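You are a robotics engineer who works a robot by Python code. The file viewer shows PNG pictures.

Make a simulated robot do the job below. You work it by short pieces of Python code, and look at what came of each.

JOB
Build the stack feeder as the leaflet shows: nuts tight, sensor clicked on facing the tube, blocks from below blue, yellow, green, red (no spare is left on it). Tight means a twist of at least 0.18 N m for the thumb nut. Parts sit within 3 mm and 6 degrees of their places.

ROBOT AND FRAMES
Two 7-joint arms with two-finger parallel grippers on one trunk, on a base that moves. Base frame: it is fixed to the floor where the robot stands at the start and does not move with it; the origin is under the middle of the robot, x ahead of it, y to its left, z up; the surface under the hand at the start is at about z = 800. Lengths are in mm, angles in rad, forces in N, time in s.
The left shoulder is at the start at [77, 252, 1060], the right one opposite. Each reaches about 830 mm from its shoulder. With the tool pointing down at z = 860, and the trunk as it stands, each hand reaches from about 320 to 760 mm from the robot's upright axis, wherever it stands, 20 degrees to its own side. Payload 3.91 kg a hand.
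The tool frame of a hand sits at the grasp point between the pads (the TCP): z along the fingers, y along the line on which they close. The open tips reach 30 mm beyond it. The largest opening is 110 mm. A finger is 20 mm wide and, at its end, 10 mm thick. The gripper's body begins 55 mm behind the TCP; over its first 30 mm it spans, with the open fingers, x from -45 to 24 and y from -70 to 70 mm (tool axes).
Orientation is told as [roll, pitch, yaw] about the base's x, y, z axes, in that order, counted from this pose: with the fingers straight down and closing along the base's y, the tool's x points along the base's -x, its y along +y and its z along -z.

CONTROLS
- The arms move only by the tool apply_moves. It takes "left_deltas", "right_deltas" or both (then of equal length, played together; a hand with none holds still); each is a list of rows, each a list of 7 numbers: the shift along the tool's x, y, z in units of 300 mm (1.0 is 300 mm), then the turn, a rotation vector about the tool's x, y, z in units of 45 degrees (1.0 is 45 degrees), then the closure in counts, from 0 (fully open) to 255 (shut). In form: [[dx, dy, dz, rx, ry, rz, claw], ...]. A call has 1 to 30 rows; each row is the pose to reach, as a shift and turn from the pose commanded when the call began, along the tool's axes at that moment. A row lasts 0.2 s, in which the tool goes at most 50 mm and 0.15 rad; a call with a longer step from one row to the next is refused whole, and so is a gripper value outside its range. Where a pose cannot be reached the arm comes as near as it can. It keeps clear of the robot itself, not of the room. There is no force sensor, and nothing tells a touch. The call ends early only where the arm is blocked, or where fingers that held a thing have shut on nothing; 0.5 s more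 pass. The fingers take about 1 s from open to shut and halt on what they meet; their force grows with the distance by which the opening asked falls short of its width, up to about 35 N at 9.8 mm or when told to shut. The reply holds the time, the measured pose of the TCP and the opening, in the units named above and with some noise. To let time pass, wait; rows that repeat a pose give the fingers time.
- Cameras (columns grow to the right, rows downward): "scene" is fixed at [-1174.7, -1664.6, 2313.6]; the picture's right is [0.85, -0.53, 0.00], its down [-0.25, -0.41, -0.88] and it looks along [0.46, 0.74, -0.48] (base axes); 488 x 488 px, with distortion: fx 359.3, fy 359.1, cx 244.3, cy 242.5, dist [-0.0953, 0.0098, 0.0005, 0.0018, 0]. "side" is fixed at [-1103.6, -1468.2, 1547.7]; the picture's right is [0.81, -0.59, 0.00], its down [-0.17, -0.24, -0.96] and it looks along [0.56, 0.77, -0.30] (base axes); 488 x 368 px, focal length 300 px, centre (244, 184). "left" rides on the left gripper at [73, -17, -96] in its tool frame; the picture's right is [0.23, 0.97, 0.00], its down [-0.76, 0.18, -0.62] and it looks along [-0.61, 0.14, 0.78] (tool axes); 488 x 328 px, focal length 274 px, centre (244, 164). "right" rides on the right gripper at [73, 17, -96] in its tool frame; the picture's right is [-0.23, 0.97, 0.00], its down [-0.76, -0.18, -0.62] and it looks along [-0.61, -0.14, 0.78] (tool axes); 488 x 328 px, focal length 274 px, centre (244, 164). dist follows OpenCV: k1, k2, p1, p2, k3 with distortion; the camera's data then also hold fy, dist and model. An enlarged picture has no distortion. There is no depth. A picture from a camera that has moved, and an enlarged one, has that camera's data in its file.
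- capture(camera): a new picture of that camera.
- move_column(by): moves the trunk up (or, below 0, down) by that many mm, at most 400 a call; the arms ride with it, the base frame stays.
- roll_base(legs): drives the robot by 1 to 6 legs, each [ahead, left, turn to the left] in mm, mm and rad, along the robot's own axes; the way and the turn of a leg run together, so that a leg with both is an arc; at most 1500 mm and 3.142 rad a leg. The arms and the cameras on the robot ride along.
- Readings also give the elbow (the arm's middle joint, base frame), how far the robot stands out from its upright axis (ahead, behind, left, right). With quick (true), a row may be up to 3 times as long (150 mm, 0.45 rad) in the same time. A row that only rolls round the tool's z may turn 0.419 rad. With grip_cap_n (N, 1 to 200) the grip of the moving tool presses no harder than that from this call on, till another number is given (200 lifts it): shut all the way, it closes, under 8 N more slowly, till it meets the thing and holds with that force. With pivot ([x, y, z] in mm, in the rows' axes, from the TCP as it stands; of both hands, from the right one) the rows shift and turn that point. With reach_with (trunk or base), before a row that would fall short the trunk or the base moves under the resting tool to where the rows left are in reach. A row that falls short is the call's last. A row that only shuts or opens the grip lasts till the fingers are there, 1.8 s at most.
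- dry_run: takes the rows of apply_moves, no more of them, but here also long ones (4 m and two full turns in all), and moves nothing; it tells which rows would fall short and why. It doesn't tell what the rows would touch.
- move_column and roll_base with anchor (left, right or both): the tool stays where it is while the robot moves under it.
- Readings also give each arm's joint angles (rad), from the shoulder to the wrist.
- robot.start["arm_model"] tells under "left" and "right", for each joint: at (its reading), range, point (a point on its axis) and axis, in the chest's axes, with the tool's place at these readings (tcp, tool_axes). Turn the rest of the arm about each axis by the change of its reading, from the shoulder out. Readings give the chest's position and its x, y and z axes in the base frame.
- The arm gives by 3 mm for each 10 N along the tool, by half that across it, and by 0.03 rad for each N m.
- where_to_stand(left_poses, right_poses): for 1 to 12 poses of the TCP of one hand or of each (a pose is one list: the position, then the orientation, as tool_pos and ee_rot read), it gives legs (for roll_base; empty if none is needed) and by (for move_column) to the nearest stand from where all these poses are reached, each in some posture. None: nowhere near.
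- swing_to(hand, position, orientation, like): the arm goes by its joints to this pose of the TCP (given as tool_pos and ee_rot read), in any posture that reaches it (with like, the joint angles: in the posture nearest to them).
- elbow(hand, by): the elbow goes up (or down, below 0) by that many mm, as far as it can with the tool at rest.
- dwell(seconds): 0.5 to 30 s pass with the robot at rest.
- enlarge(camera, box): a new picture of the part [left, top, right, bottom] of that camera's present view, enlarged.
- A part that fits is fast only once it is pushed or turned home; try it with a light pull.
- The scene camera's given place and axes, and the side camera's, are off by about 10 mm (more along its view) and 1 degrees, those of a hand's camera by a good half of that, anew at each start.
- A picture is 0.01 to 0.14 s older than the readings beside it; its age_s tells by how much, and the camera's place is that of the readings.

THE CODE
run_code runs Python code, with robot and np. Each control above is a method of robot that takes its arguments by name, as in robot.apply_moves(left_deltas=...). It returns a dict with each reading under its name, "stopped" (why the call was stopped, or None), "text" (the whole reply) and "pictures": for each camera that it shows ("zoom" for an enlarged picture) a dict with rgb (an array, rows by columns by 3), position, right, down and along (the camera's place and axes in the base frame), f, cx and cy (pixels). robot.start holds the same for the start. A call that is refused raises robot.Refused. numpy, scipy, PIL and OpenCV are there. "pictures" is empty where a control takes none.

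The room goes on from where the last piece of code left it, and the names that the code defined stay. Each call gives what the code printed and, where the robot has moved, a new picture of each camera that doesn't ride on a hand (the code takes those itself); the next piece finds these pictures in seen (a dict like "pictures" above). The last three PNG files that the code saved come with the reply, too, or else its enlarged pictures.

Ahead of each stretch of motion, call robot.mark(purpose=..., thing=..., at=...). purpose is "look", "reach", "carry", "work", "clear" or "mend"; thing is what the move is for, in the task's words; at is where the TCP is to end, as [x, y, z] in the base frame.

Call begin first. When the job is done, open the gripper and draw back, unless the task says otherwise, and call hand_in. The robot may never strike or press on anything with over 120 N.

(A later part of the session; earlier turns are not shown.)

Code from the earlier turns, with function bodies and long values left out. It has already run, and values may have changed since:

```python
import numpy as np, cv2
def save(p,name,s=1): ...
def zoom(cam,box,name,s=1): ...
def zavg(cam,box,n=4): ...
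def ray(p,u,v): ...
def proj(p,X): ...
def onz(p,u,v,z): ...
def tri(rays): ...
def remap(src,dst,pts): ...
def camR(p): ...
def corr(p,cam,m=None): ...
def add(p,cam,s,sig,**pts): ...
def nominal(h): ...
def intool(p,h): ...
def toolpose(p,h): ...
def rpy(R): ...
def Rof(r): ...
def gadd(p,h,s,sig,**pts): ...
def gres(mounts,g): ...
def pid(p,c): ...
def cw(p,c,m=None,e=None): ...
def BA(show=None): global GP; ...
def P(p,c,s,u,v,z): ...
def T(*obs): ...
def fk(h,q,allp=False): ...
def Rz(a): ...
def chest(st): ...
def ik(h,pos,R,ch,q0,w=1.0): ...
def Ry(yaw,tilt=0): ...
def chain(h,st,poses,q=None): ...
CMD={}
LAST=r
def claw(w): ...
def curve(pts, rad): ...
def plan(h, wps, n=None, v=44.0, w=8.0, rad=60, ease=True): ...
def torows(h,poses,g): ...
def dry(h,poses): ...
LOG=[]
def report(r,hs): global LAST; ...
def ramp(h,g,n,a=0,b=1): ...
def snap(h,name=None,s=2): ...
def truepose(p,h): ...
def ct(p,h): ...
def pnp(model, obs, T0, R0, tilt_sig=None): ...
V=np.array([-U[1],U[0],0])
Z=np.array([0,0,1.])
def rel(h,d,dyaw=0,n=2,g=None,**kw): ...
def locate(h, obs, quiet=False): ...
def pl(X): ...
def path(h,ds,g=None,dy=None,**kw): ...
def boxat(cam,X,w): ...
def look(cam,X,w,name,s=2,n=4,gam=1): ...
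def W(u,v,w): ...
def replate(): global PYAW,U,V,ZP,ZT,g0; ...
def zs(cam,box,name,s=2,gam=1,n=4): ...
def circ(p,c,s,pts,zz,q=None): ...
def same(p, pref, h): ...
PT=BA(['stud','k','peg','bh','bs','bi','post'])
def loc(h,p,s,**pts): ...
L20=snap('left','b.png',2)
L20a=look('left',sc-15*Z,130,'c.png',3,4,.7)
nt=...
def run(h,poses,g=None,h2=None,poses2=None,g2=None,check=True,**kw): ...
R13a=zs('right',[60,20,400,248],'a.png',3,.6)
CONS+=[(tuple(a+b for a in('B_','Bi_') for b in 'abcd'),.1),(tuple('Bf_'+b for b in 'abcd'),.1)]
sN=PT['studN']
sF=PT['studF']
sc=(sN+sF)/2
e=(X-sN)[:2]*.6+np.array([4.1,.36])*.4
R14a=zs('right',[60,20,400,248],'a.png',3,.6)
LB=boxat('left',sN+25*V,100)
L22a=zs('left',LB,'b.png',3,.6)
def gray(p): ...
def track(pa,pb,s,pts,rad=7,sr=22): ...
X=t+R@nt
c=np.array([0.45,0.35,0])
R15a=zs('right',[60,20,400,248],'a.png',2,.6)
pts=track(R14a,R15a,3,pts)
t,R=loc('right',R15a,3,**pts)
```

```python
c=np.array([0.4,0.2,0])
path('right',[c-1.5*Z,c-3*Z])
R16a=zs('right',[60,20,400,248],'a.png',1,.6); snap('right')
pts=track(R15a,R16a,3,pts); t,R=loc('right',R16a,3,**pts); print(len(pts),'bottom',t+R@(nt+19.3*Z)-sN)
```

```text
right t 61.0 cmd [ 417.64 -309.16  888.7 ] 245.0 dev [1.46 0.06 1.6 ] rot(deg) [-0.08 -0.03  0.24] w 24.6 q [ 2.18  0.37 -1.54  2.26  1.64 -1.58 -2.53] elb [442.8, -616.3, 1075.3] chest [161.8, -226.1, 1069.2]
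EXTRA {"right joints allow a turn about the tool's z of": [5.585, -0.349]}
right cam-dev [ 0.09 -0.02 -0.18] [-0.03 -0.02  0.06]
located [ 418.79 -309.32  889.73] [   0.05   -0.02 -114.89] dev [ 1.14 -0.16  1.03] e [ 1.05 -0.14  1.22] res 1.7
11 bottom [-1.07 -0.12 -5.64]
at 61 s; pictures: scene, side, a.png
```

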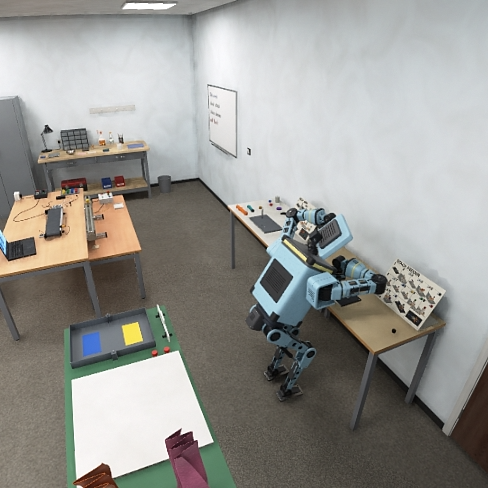

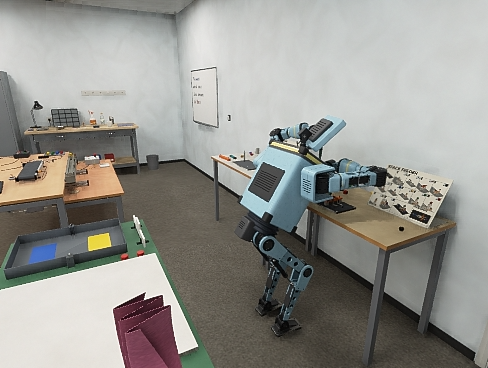

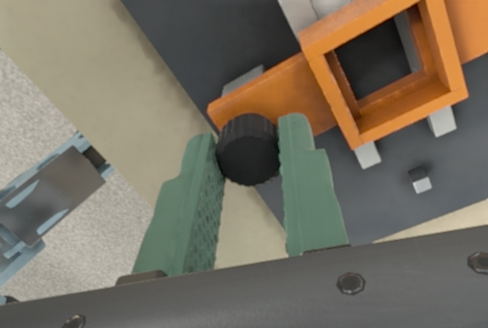

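```python
c=np.array([0.2,0.1,0])
path('right',[c-2*Z,c-4.5*Z])
R17a=zs('right',[60,20,400,248],'a.png',1,.6); snap('right')
pts=track(R16a,R17a,3,pts); t,R=loc('right',R17a,3,**pts); print(len(pts),'bottom',t+R@(nt+19.3*Z)-sN)
L24a=zs('left',LB,'b.png',2,.6)
```

```text
right t 61.7 cmd [ 417.84 -309.06  884.2 ] 245.0 dev [ 1.66 -1.04  1.7 ] rot(deg) [-0.17 -0.24  0.06] w 24.7 q [ 2.17  0.37 -1.54  2.27  1.62 -1.58 -2.53] elb [441.6, -617.7, 1073.1] chest [161.1, -226.0, 1070.0]
EXTRA {"right joints allow a turn about the tool's z of": [5.585, -0.349]}
right cam-dev [-0.03 -0.75  0.3 ] [-0.07 -0.08  0.03]
located [ 419.27 -309.77  885.49] [   0.12   -0.02 -114.92] dev [ 1.43 -0.71  1.29] e [1.46 0.05 0.99] res 1.72
11 bottom [-0.55 -0.59 -9.87]
at 62 s; pictures: scene, side, a.png, b.png
```

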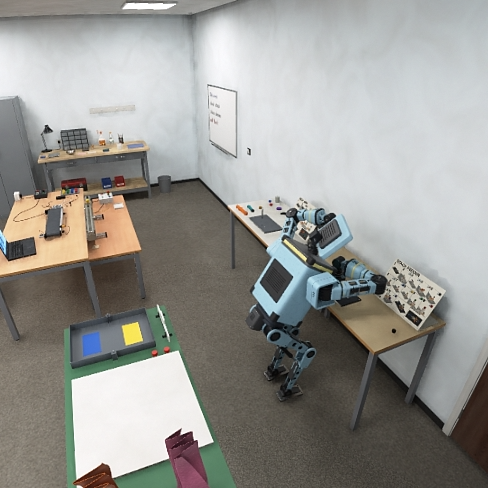

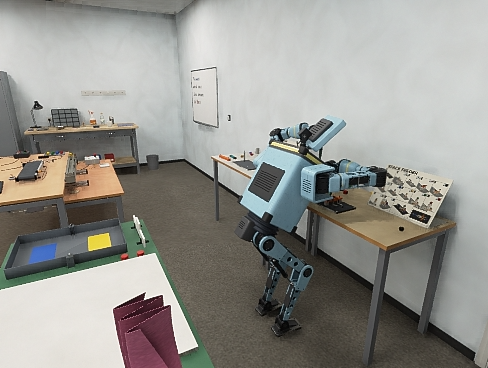

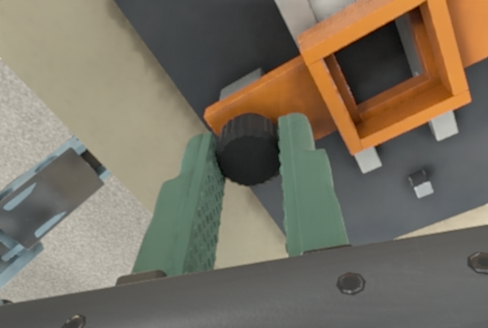

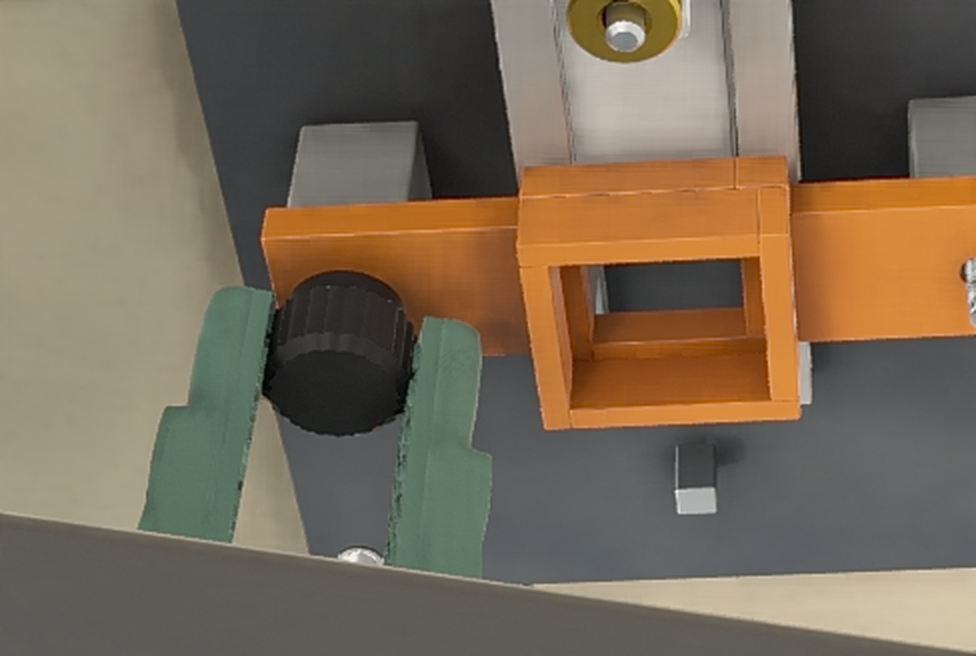

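```python
NB=[190,92,280,153]
N0=zavg('right',NB)
robot.mark(purpose='work',thing='thumb nut',at=[float(sN[0]),float(sN[1]),882])
ds=[-2.8*Z]*14; dy=[0]+[-(i+1)*23.8 for i in range(13)]
path('right',ds,dy=dy)
R18=snap('right'); R18a=zs('right',[60,20,400,248],'a.png',3,.6)
N1=zavg('right',NB); save({'rgb':255*(np.concatenate([N0['rgb'],N1['rgb']],1)/255)**.45},'c.png',1.5)
L25a=zs('left',LB,'b.png',2,.6)
```

```text
right t 65.2 cmd [ 417.84 -309.06  881.4 ] -64.4 dev [ 3.86 -1.24  3.6 ] rot(deg) [ 0.26 -0.   -0.06] w 24.6 q [ 2.31  0.37 -1.67  2.26  1.68 -1.44  2.85] elb [438.2, -615.5, 1109.8] chest [161.0, -225.5, 1068.7]
EXTRA {"right joints allow a turn about the tool's z of": [0.175, -5.76]}
right cam-dev [ 2.56 -0.21  2.59] [ 0.25 -0.01 -0.03]
at 65 s; pictures: scene, side, a.png, c.png, b.png
```

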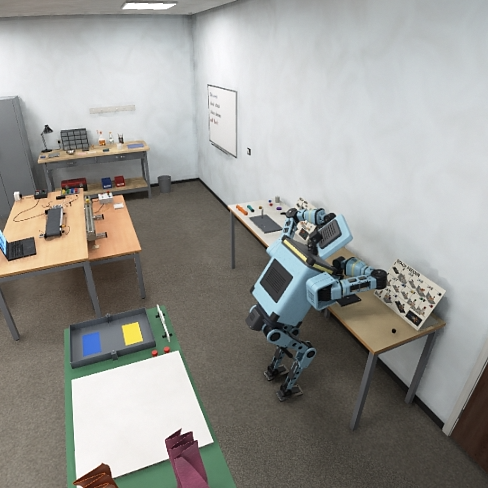

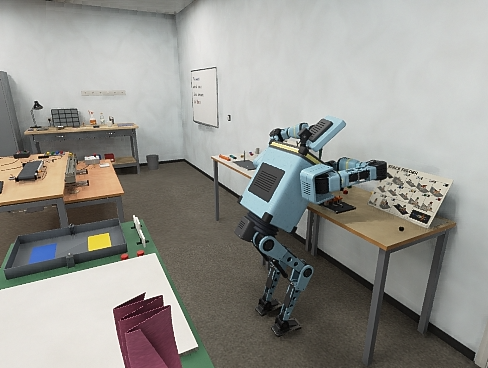

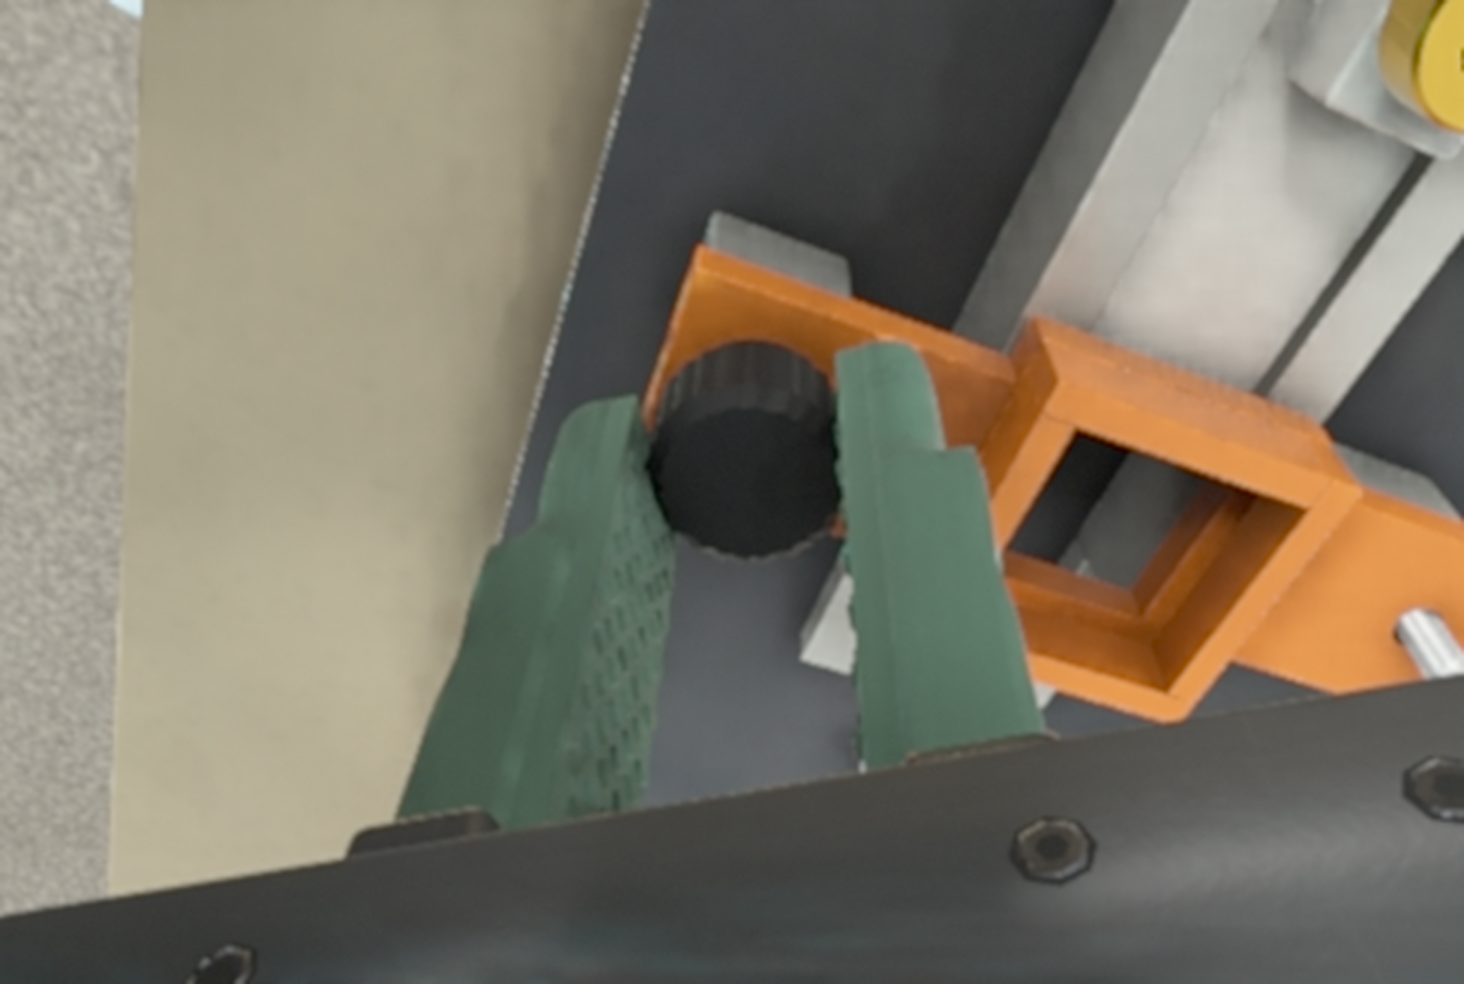

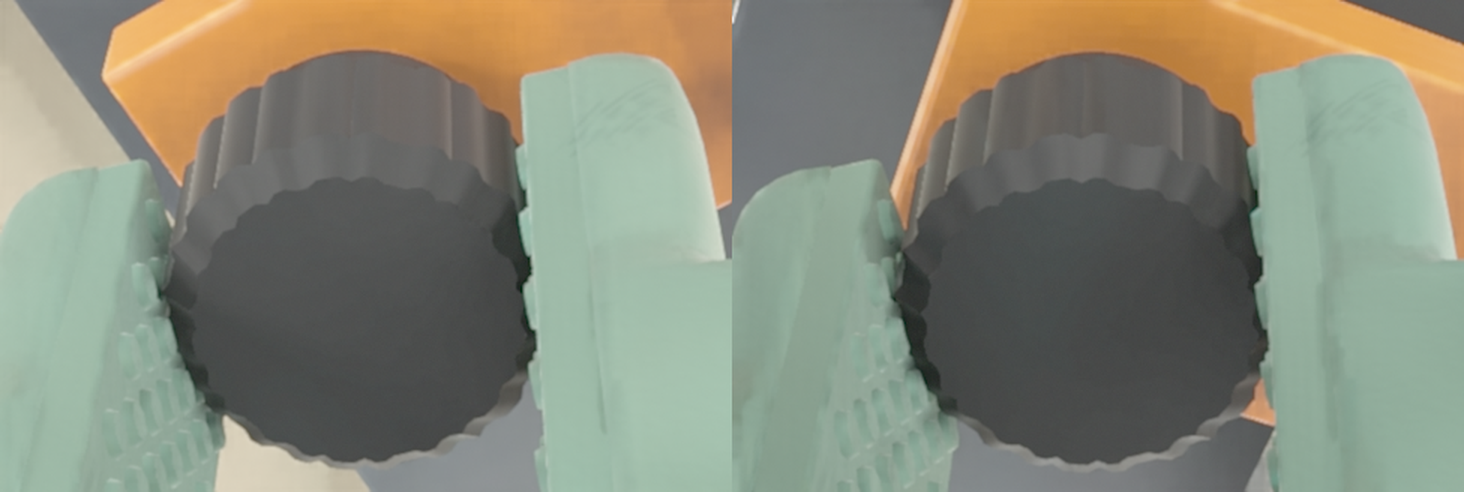

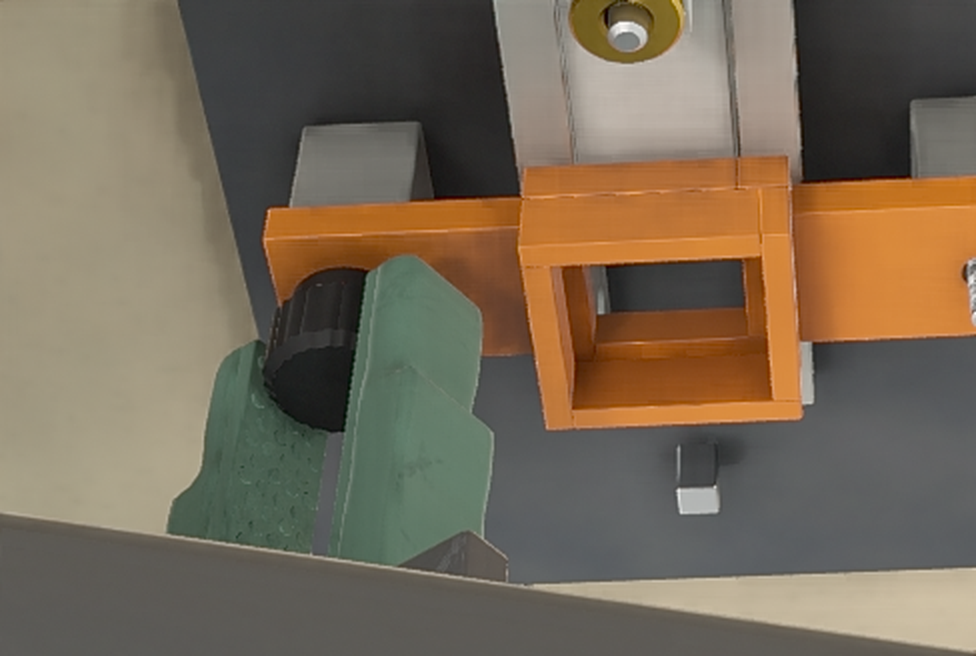

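```python
p18=dict(Bf_a=(693,277),B_c=(1178,725),Bi_a=(1074,427),Bi_b=(1304,511),Bi_c=(1167,693),lNo=(799,659))
t,R=loc('right',R18a,3,**p18); print('bottom',t+R@(nt+19.3*Z)-sN)
def stroke(xy,zc,n=14,step=23.7,ncw=None,wo=32):
    y=CMD['right'][1]; ncw=n if ncw is None else ncw
    ps=[np.r_[xy,zc,y]]+[np.r_[xy,zc,y+(i+1)*step] for i in range(n)]+[np.r_[xy,zc,y+n*step]]+[np.r_[xy,zc,y+(n-i-1)*step] for i in range(ncw)]
    return run('right',ps,[claw(wo)]*(n+1)+[255]*(ncw+1),check=False)
def nutview(name='c.png'):
    global N0,N1
    N0=N1; N1=zavg('right',NB); save({'rgb':255*(np.concatenate([N0['rgb'],N1['rgb']],1)/255)**.45},name,1.5)
stroke([418.5,-308.7],882.3,step=23.3)
snap('right'); R19a=zavg('right',[60,20,400,248]); p19=track(R18a,R19a,3,p18); t,R=loc('right',R19a,3,**p19)
nutview(); L26a=zs('left',LB,'b.png',2,.6)
```

```text
located [ 420.48 -309.42  884.38] [  0.16   0.18 -64.58] dev [ 2.64 -0.36  2.98] e [ 0.08 -0.14  0.39] res 4.94
bottom [  0.31  -0.24 -10.99]
right t 72.3 cmd [ 418.5 -308.7  882.3] -64.4 dev [ 0.6 -0.2  1.3] rot(deg) [-0.03 -0.08 -0.06] w 24.6 q [ 2.31  0.36 -1.68  2.26  1.67 -1.43  2.86] elb [439.3, -613.7, 1112.8] chest [160.6, -225.8, 1069.4]
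EXTRA {"right joints allow a turn about the tool's z of": [0.175, -5.76]}
right cam-dev [-0.51  1.28 -1.3 ] [ 0.16 -0.   -0.02]
located [ 419.37 -308.01  882.81] [  0.16   0.05 -64.67] dev [0.87 0.69 0.51] e [ 1.38 -0.59  1.81] res 9.72
at 72 s; pictures: scene, side, c.png, b.png
```

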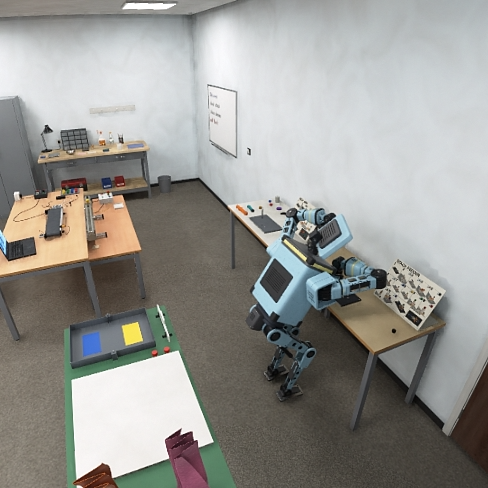

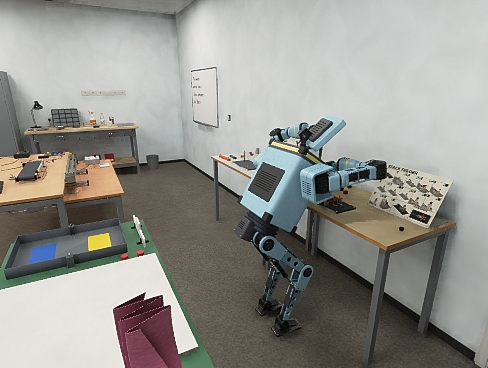

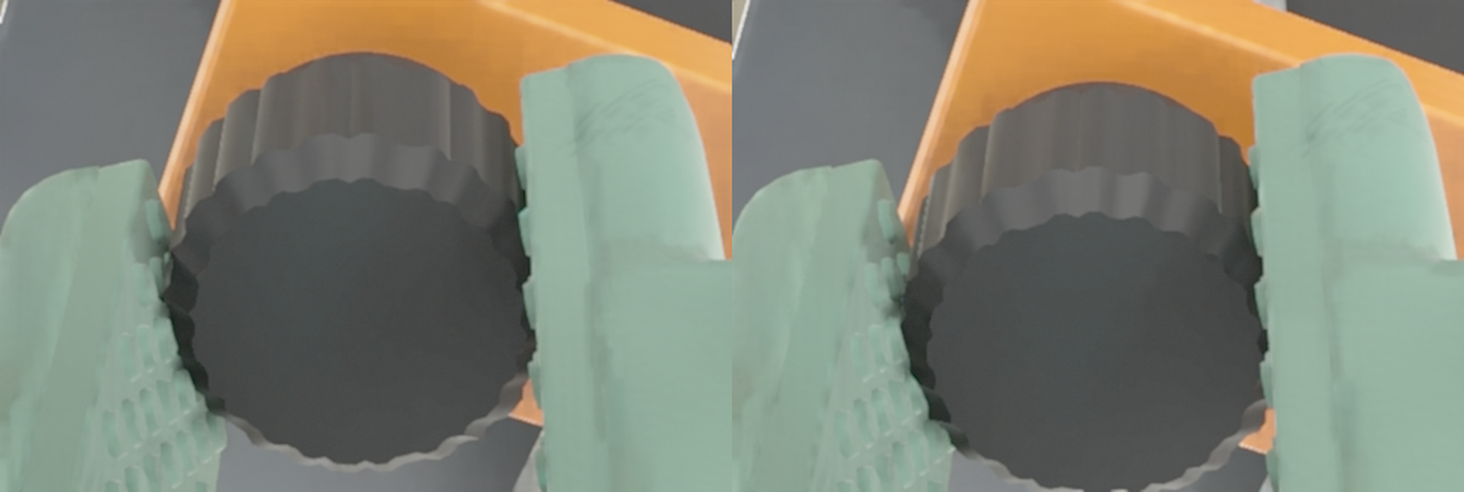

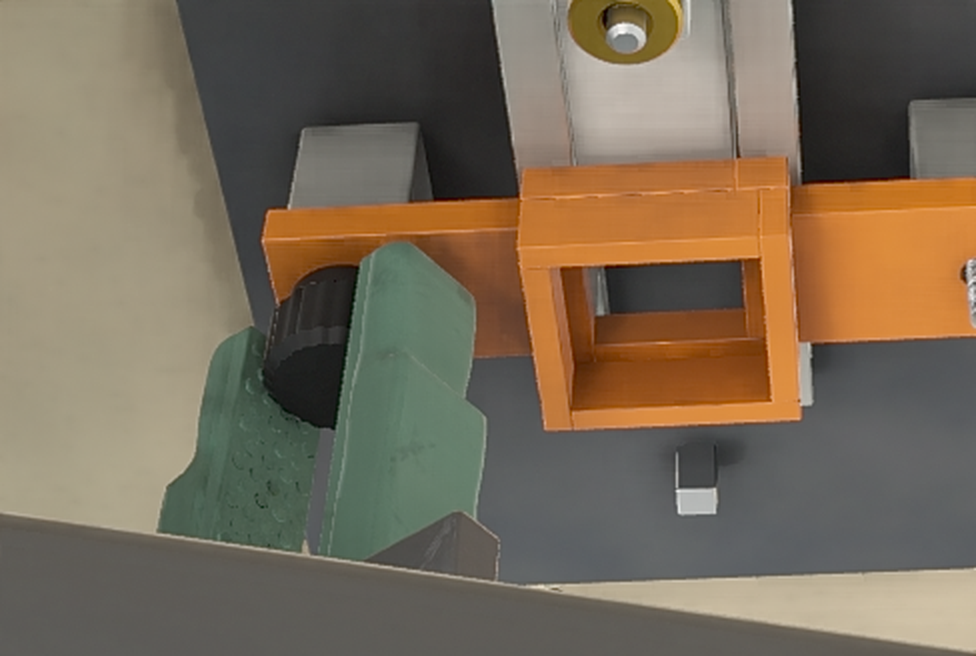

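```python
NB=[186,94,284,160]
def stroke(xy,zc,n=14,step=23.3,ncw=None,wo=32):
    global N0,N1
    y=CMD['right'][1]; ncw=n if ncw is None else ncw
    run('right',[np.r_[xy,zc,y]]+[np.r_[xy,zc,y+(i+1)*step] for i in range(n)]+[np.r_[xy,zc,y+n*step]],[claw(wo)]*(n+1)+[255],check=False)
    N0=zavg('right',NB); A=zavg('left',LB)
    run('right',[np.r_[xy,zc,y+(n-i-1)*step] for i in range(ncw)],check=False)
    N1=zavg('right',NB); B=zavg('left',LB); snap('right')
    save({'rgb':255*(np.concatenate([N0['rgb'],N1['rgb']],1)/255)**.45},'c.png',1.5)
    save({'rgb':255*(np.concatenate([A['rgb'][50:280,CR[0]:CR[1]],B['rgb'][50:280,CR[0]:CR[1]]],1)/255)**.5},'b.png',3)
CR=(70,310)
stroke([419.0,-309.0],882.0)
```

```text
right t 76.8 cmd [ 419. -309.  882.] 261.8 dev [ 1.1 -0.9  1.2] rot(deg) [0.02 0.17 0.22] w 25.0 q [ 2.17  0.37 -1.54  2.26  1.62 -1.59 -2.83] elb [440.4, -615.5, 1066.0] chest [161.5, -226.5, 1067.2]
EXTRA {"right joints allow a turn about the tool's z of": [5.76, -0.175]}
right t 80.1 cmd [ 419. -309.  882.] -64.4 dev [1.  0.1 1.3] rot(deg) [ 0.    0.   -0.12] w 25.0 q [ 2.31  0.36 -1.67  2.26  1.67 -1.44  2.86] elb [438.5, -616.0, 1111.5] chest [161.5, -226.6, 1068.9]
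EXTRA {"right joints allow a turn about the tool's z of": [0.175, -5.76]}
right cam-dev [-0.83 -0.5  -0.95] [-0.06  0.07 -0.09]
at 80 s; pictures: scene, side, c.png, b.png
```

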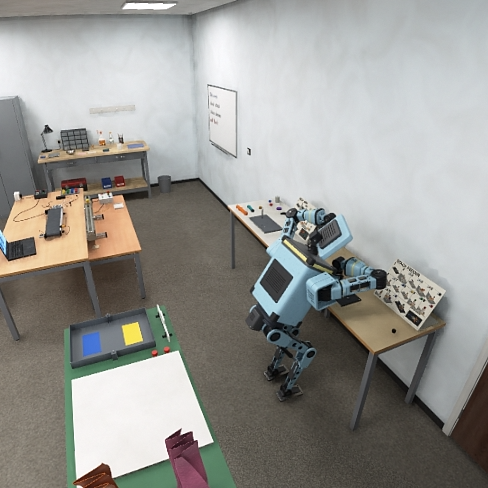

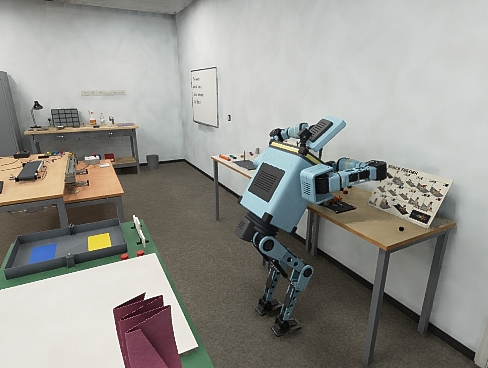

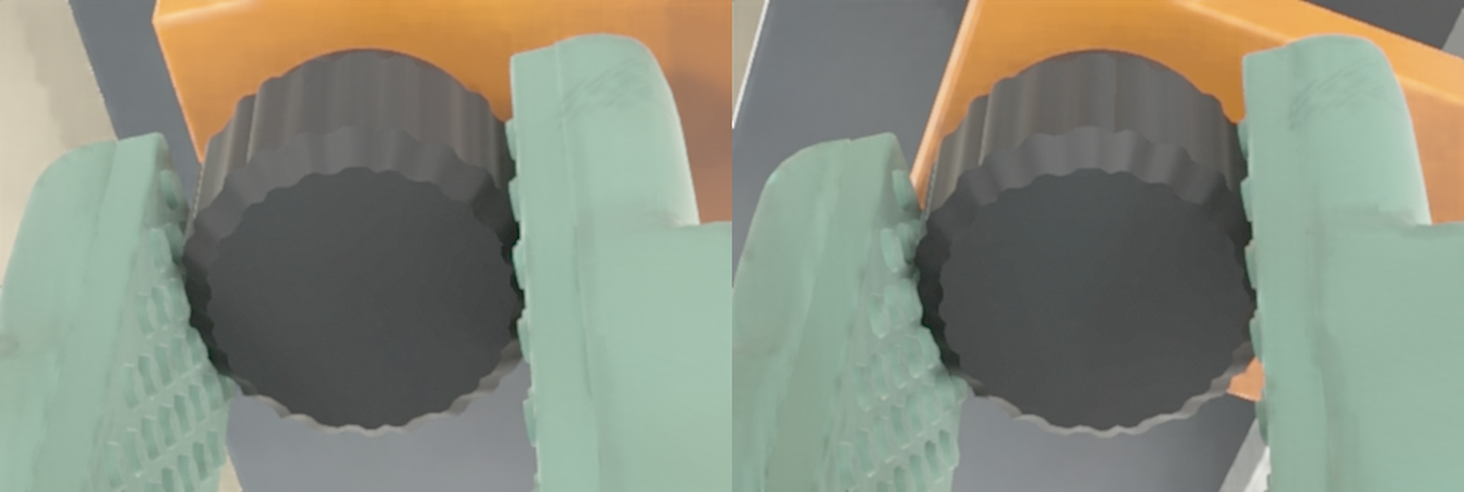

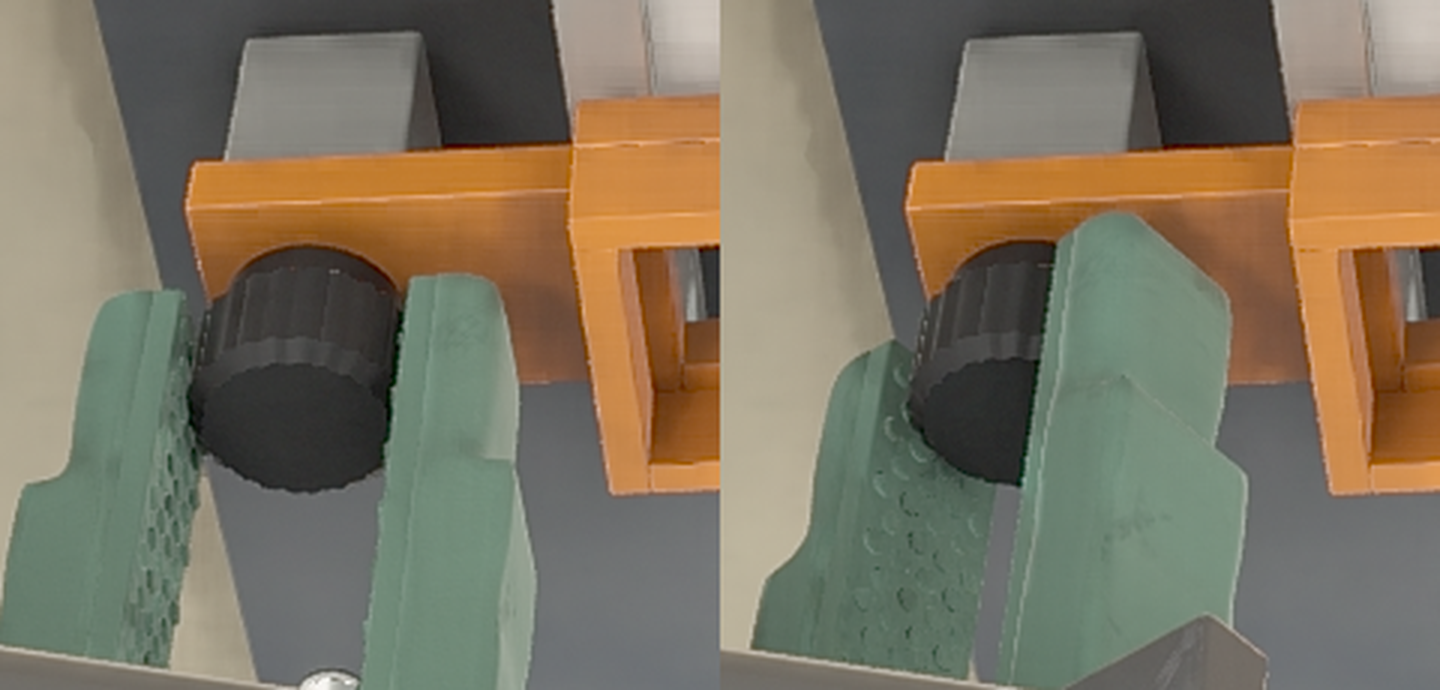

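```python
stroke([419.0,-309.0],881.6)
```

```text
right t 84.4 cmd [ 419.  -309.   881.6] 261.8 dev [ 0.6 -0.8  2.9] rot(deg) [-0.1   0.13 -0.01] w 25.0 q [ 2.17  0.37 -1.55  2.26  1.62 -1.58 -2.83] elb [444.4, -618.7, 1069.5] chest [160.9, -225.7, 1067.9]
EXTRA {"right joints allow a turn about the tool's z of": [5.76, -0.175]}
right t 87.9 cmd [ 419.  -309.   881.6] -64.4 dev [ 1.  -0.3 -0.2] rot(deg) [0.23 0.18 0.17] w 25.1 q [ 2.3   0.36 -1.67  2.26  1.67 -1.44  2.85] elb [439.9, -616.3, 1109.0] chest [161.1, -225.2, 1068.7]
EXTRA {"right joints allow a turn about the tool's z of": [0.175, -5.76]}
right cam-dev [-1.24  0.68 -1.78] [0.2  0.1  0.09]
at 88 s; pictures: scene, side, c.png, b.png
```

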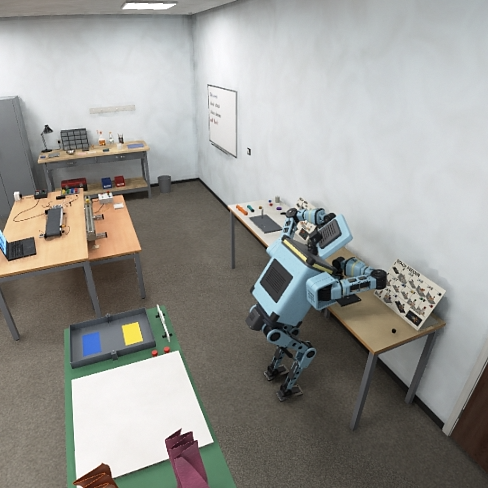

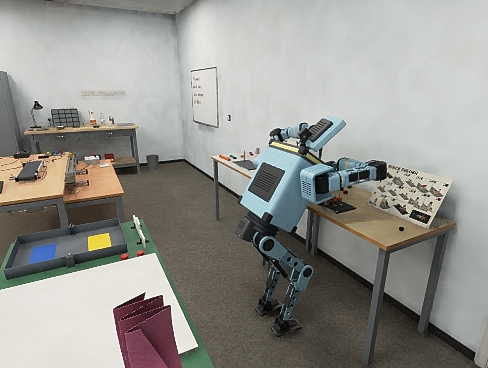

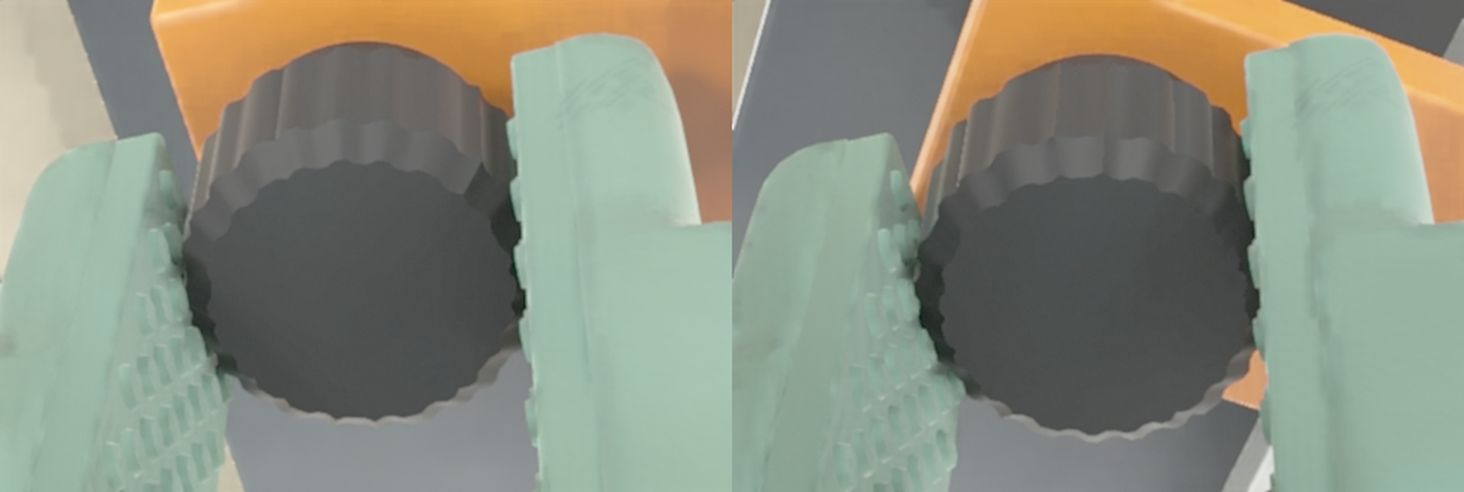

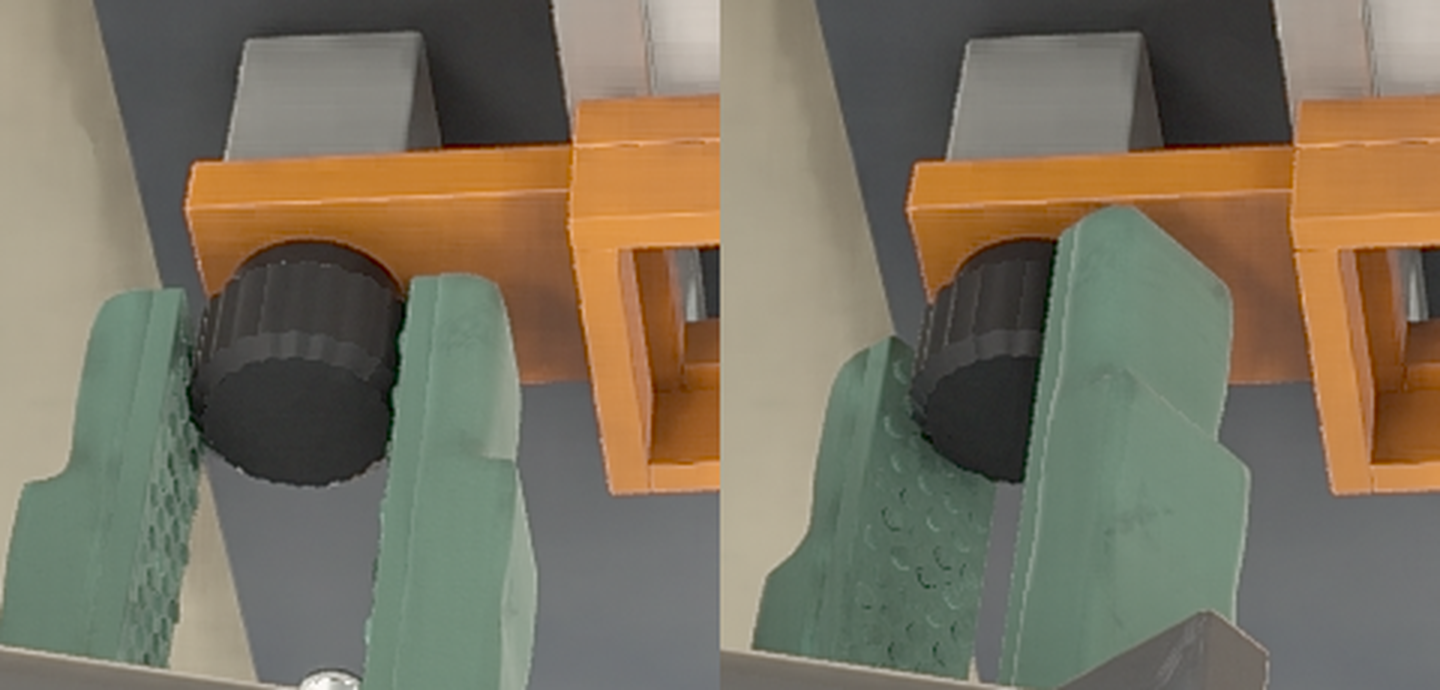

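```python
def fkyaw(r,h='right'):
    p,R=fk(h,r[h+'_joint angles']); C=np.array(r['chest axes']).T; return np.degrees(rpy(C@R))
for h,c,y,r in LOG[-7:]: print(r['time_s'],y,list(r['right_joint angles']),fkyaw(r),np.degrees(r['right_ee_rot']))
R20a=zs('right',[60,20,400,248],'a.png',2,.6); save({'rgb':255*(R19a['rgb']/255)**.6},'b.png',2)
def edge(p,h,a,b,zz,n=25,w=4,q=None):
    # sub-pixel edge points between picture points a and b (1x), on plane zz
    G=np.float32(p['rgb']); a=np.array(a,float);b=np.array(b,float); d=(b-a)/np.linalg.norm(b-a); nn=np.array([-d[1],d[0]]); out=[]
    q=cw(p,h) if q is None else q
    for s in np.linspace(0,1,n):
        c=a+(b-a)*s; ts=np.arange(-w,w+.01,.25); xy=np.float32(c+ts[:,None]*nn-.5)
        pr=cv2.remap(G,xy[None,:,0],xy[None,:,1],cv2.INTER_CUBIC)[0]; g=np.linalg.norm(np.diff(pr,axis=0),axis=1)**3
        out.append(onz(q,*(c+nn*(g@(ts[1:]-.125))/g.sum()),zz))
    return np.array(out)
def linefit(X):
    m=X.mean(0); d=np.linalg.svd(X-m)[2][0]; d*=np.sign(d@(X[-1]-X[0])); return m,d
for p in (R18a,R19a,R20a):
    X=edge(p,'right',(214,5),(170,160),73,w=9,q=ct(p,'right')); m,d=linefit(X); X=edge(p,'right',(47,5),(37,280),84,w=9,q=ct(p,'right')); m2,d2=linefit(X)
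    print(np.degrees(np.arctan2(d[1],d[0])),np.degrees(np.arctan2(d2[1],d2[0])))
```

```text
61.7 245.0 [2.173, 0.368, -1.545, 2.265, 1.621, -1.583, -2.532] [   0.12   -0.17 -114.97] [   0.29   -0.06 -114.94]
65.2 -64.40000000000003 [2.314, 0.37, -1.667, 2.264, 1.677, -1.438, 2.852] [  0.05   0.22 -64.5 ] [  0.11   0.23 -64.46]
72.3 -64.40000000000003 [2.309, 0.361, -1.677, 2.264, 1.667, -1.433, 2.857] [  0.     0.03 -64.29] [  0.06  -0.06 -64.46]
76.8 261.79999999999995 [2.168, 0.368, -1.536, 2.262, 1.621, -1.588, -2.831] [ -0.08   0.01 -97.99] [ -0.17   0.   -97.98]
80.1 -64.40000000000003 [2.311, 0.363, -1.669, 2.262, 1.672, -1.442, 2.857] [ -0.02  -0.08 -64.49] [  0.     0.   -64.52]
84.4 261.79999999999995 [2.175, 0.368, -1.55, 2.26, 1.621, -1.576, -2.827] [ -0.1   -0.09 -98.36] [ -0.11  -0.11 -98.2 ]
87.9 -64.40000000000003 [2.304, 0.365, -1.674, 2.262, 1.667, -1.436, 2.852] [ -0.12   0.19 -64.32] [ -0.06   0.29 -64.23]
-145.81101915862422 -145.82884234858116
-145.74075157814804 -145.84937242595103
-145.61231543378793 -145.6357279766735
at 88 s; pictures: a.png, b.png
```

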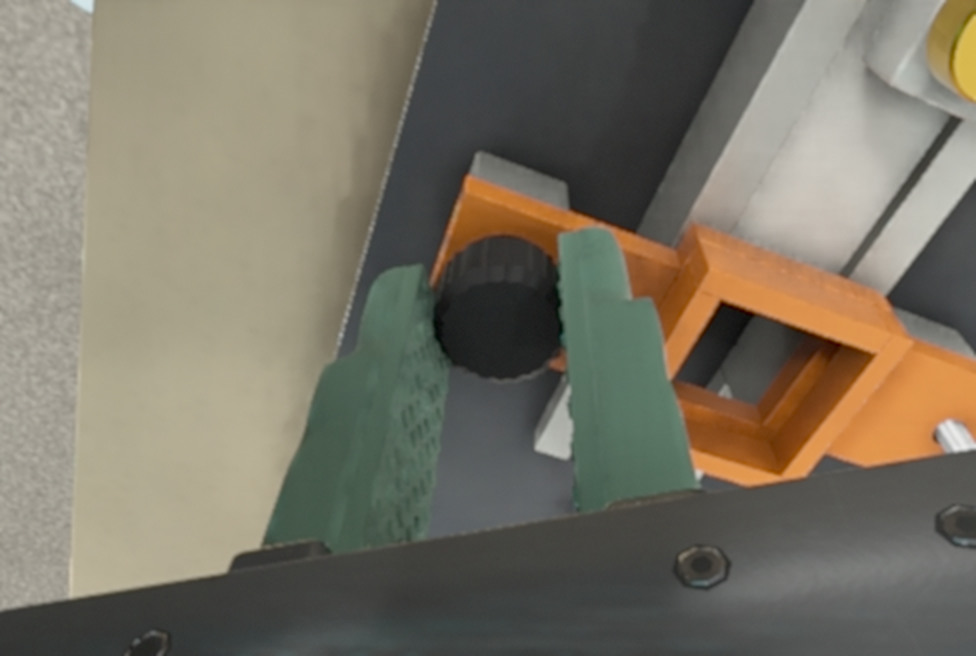

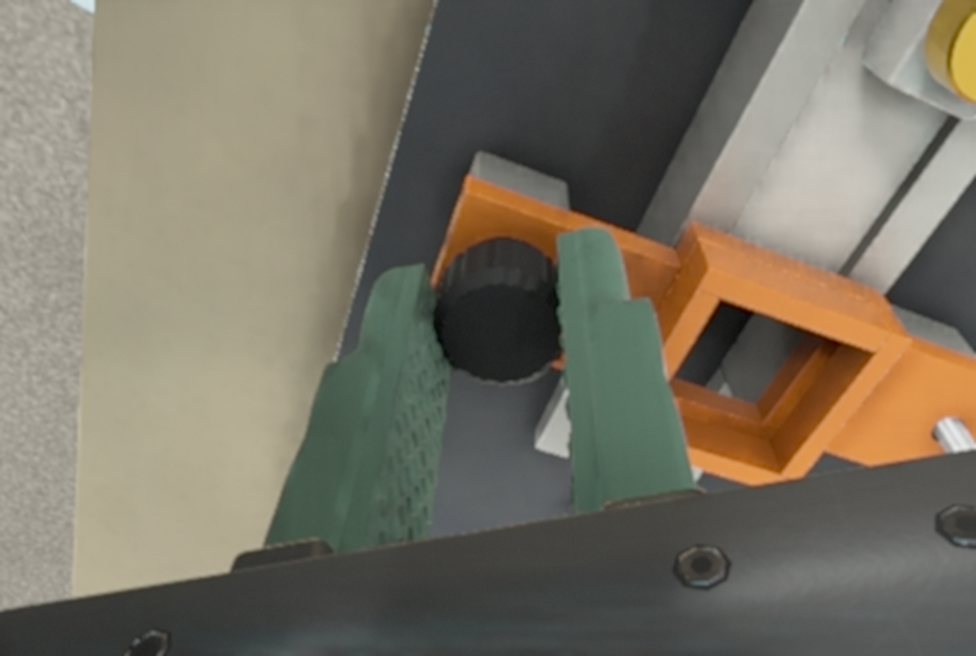

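```python
path('right',[0*Z]*4,255,dy=[0,-3,-6,-8],grip_cap_n=200,check=False)
N0=N1; N1=zavg('right',NB); snap('right'); save({'rgb':255*(np.concatenate([N0['rgb'],N1['rgb']],1)/255)**.45},'c.png',1.5)
R21a=zs('right',[60,20,400,248],'a.png',2,.6); print(list(LAST['right_joint angles']),fkyaw(LAST))
```

```text
right t 89.0 cmd [ 419.  -309.   881.6] -72.4 dev [ 1.1 -0.5 -0.2] rot(deg) [0.16 0.05 0.15] w 25.0 q [ 2.31  0.36 -1.67  2.26  1.67 -1.44  2.99] elb [439.9, -616.3, 1109.0] chest [161.3, -225.3, 1068.7]
EXTRA {"right joints allow a turn about the tool's z of": [0.0, -5.934]}
right cam-dev [-0.53 -0.21  0.46] [0.18 0.09 0.19]
[2.306, 0.365, -1.674, 2.262, 1.667, -1.435, 2.991] [ -0.04   0.18 -72.29]
at 89 s; pictures: scene, side, c.png, a.png
```

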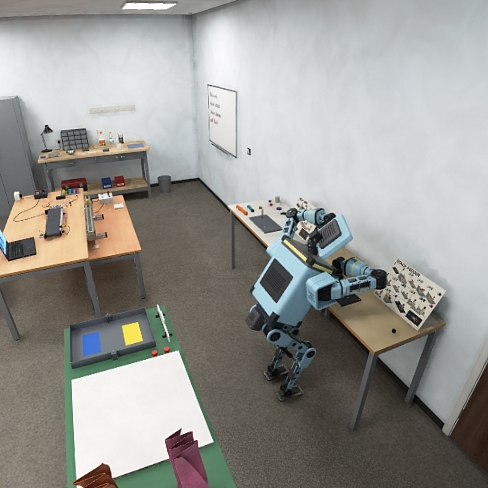

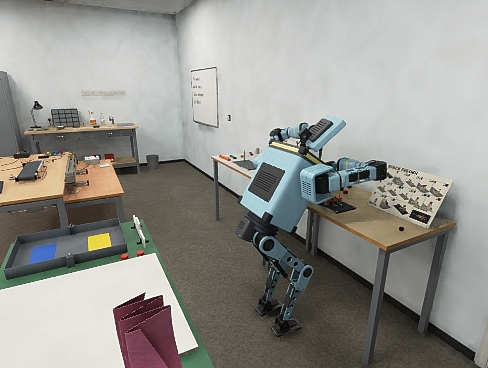

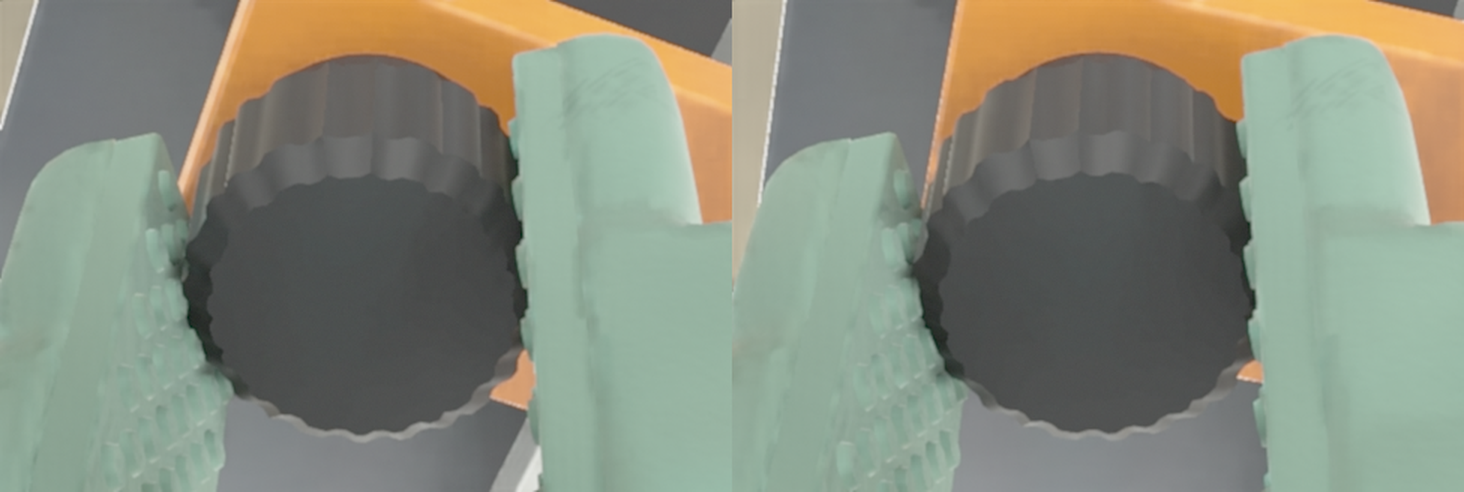

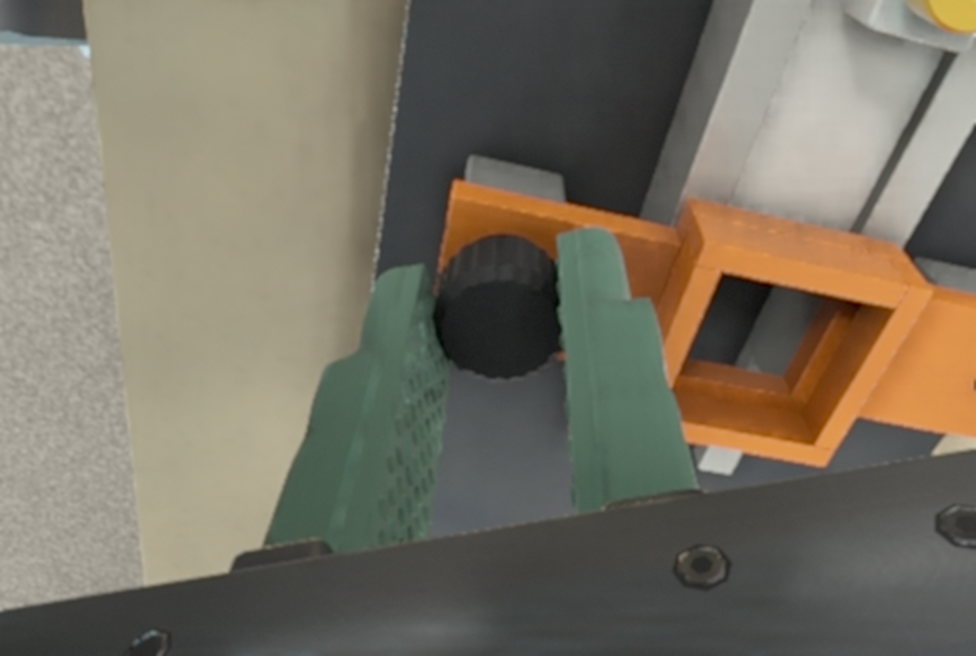

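```python
robot.mark(purpose='clear',thing='thumb nut',at=[419,-309,935])
path('right',[0*Z],claw(34),check=False)
n2=PT['nut2']; print(n2)
robot.mark(purpose='reach',thing='thumb nut',at=[float(n2[0]),float(n2[1]),837])
RB=np.array([1.3,-0.3])  # the right hand's steady offset from my command
tg=n2[:2]-RB
ps=plan('right',[[419,-309,940,-68],[470,-520,940,20],np.r_[tg,940,98],np.r_[tg,878,98]],rad=45,w=8.3); print(len(ps))
run('right',ps,ramp('right',claw(44),len(ps),.2,.6))
R22=snap('right'); R22a=zs('right',[160,55,330,169],'a.png',2,.5)
L27a=look('left',sc,110,'b.png',2,4,.6)
```

```text
right t 89.5 cmd [ 419.  -309.   881.6] -72.4 dev [ 1.1 -0.4 -0.1] rot(deg) [0.16 0.05 0.15] w 33.7 q [ 2.31  0.36 -1.67  2.26  1.67 -1.44  2.99] elb [439.9, -616.3, 1109.0] chest [161.3, -225.3, 1068.7]
EXTRA {"right joints allow a turn about the tool's z of": [0.0, -5.934]}
[ 468.24 -780.07  818.34]
23
right t 94.6 cmd [ 466.94 -779.77  878.  ] 98.0 dev [ 1.76 -2.13  1.5 ] rot(deg) [ 0.15  0.19 -0.02] w 42.8 q [ 2.02  1.44 -1.41  1.78  1.57 -1.62 -1.52] elb [156.8, -811.6, 1054.5] chest [161.2, -225.3, 1068.6]
EXTRA {"right joints allow a turn about the tool's z of": [4.363, -1.396]}
right cam-dev [-0.96 -1.33 -0.81] [ 0.09  0.2  -0.03]
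at 95 s; pictures: scene, side, a.png, b.png
```

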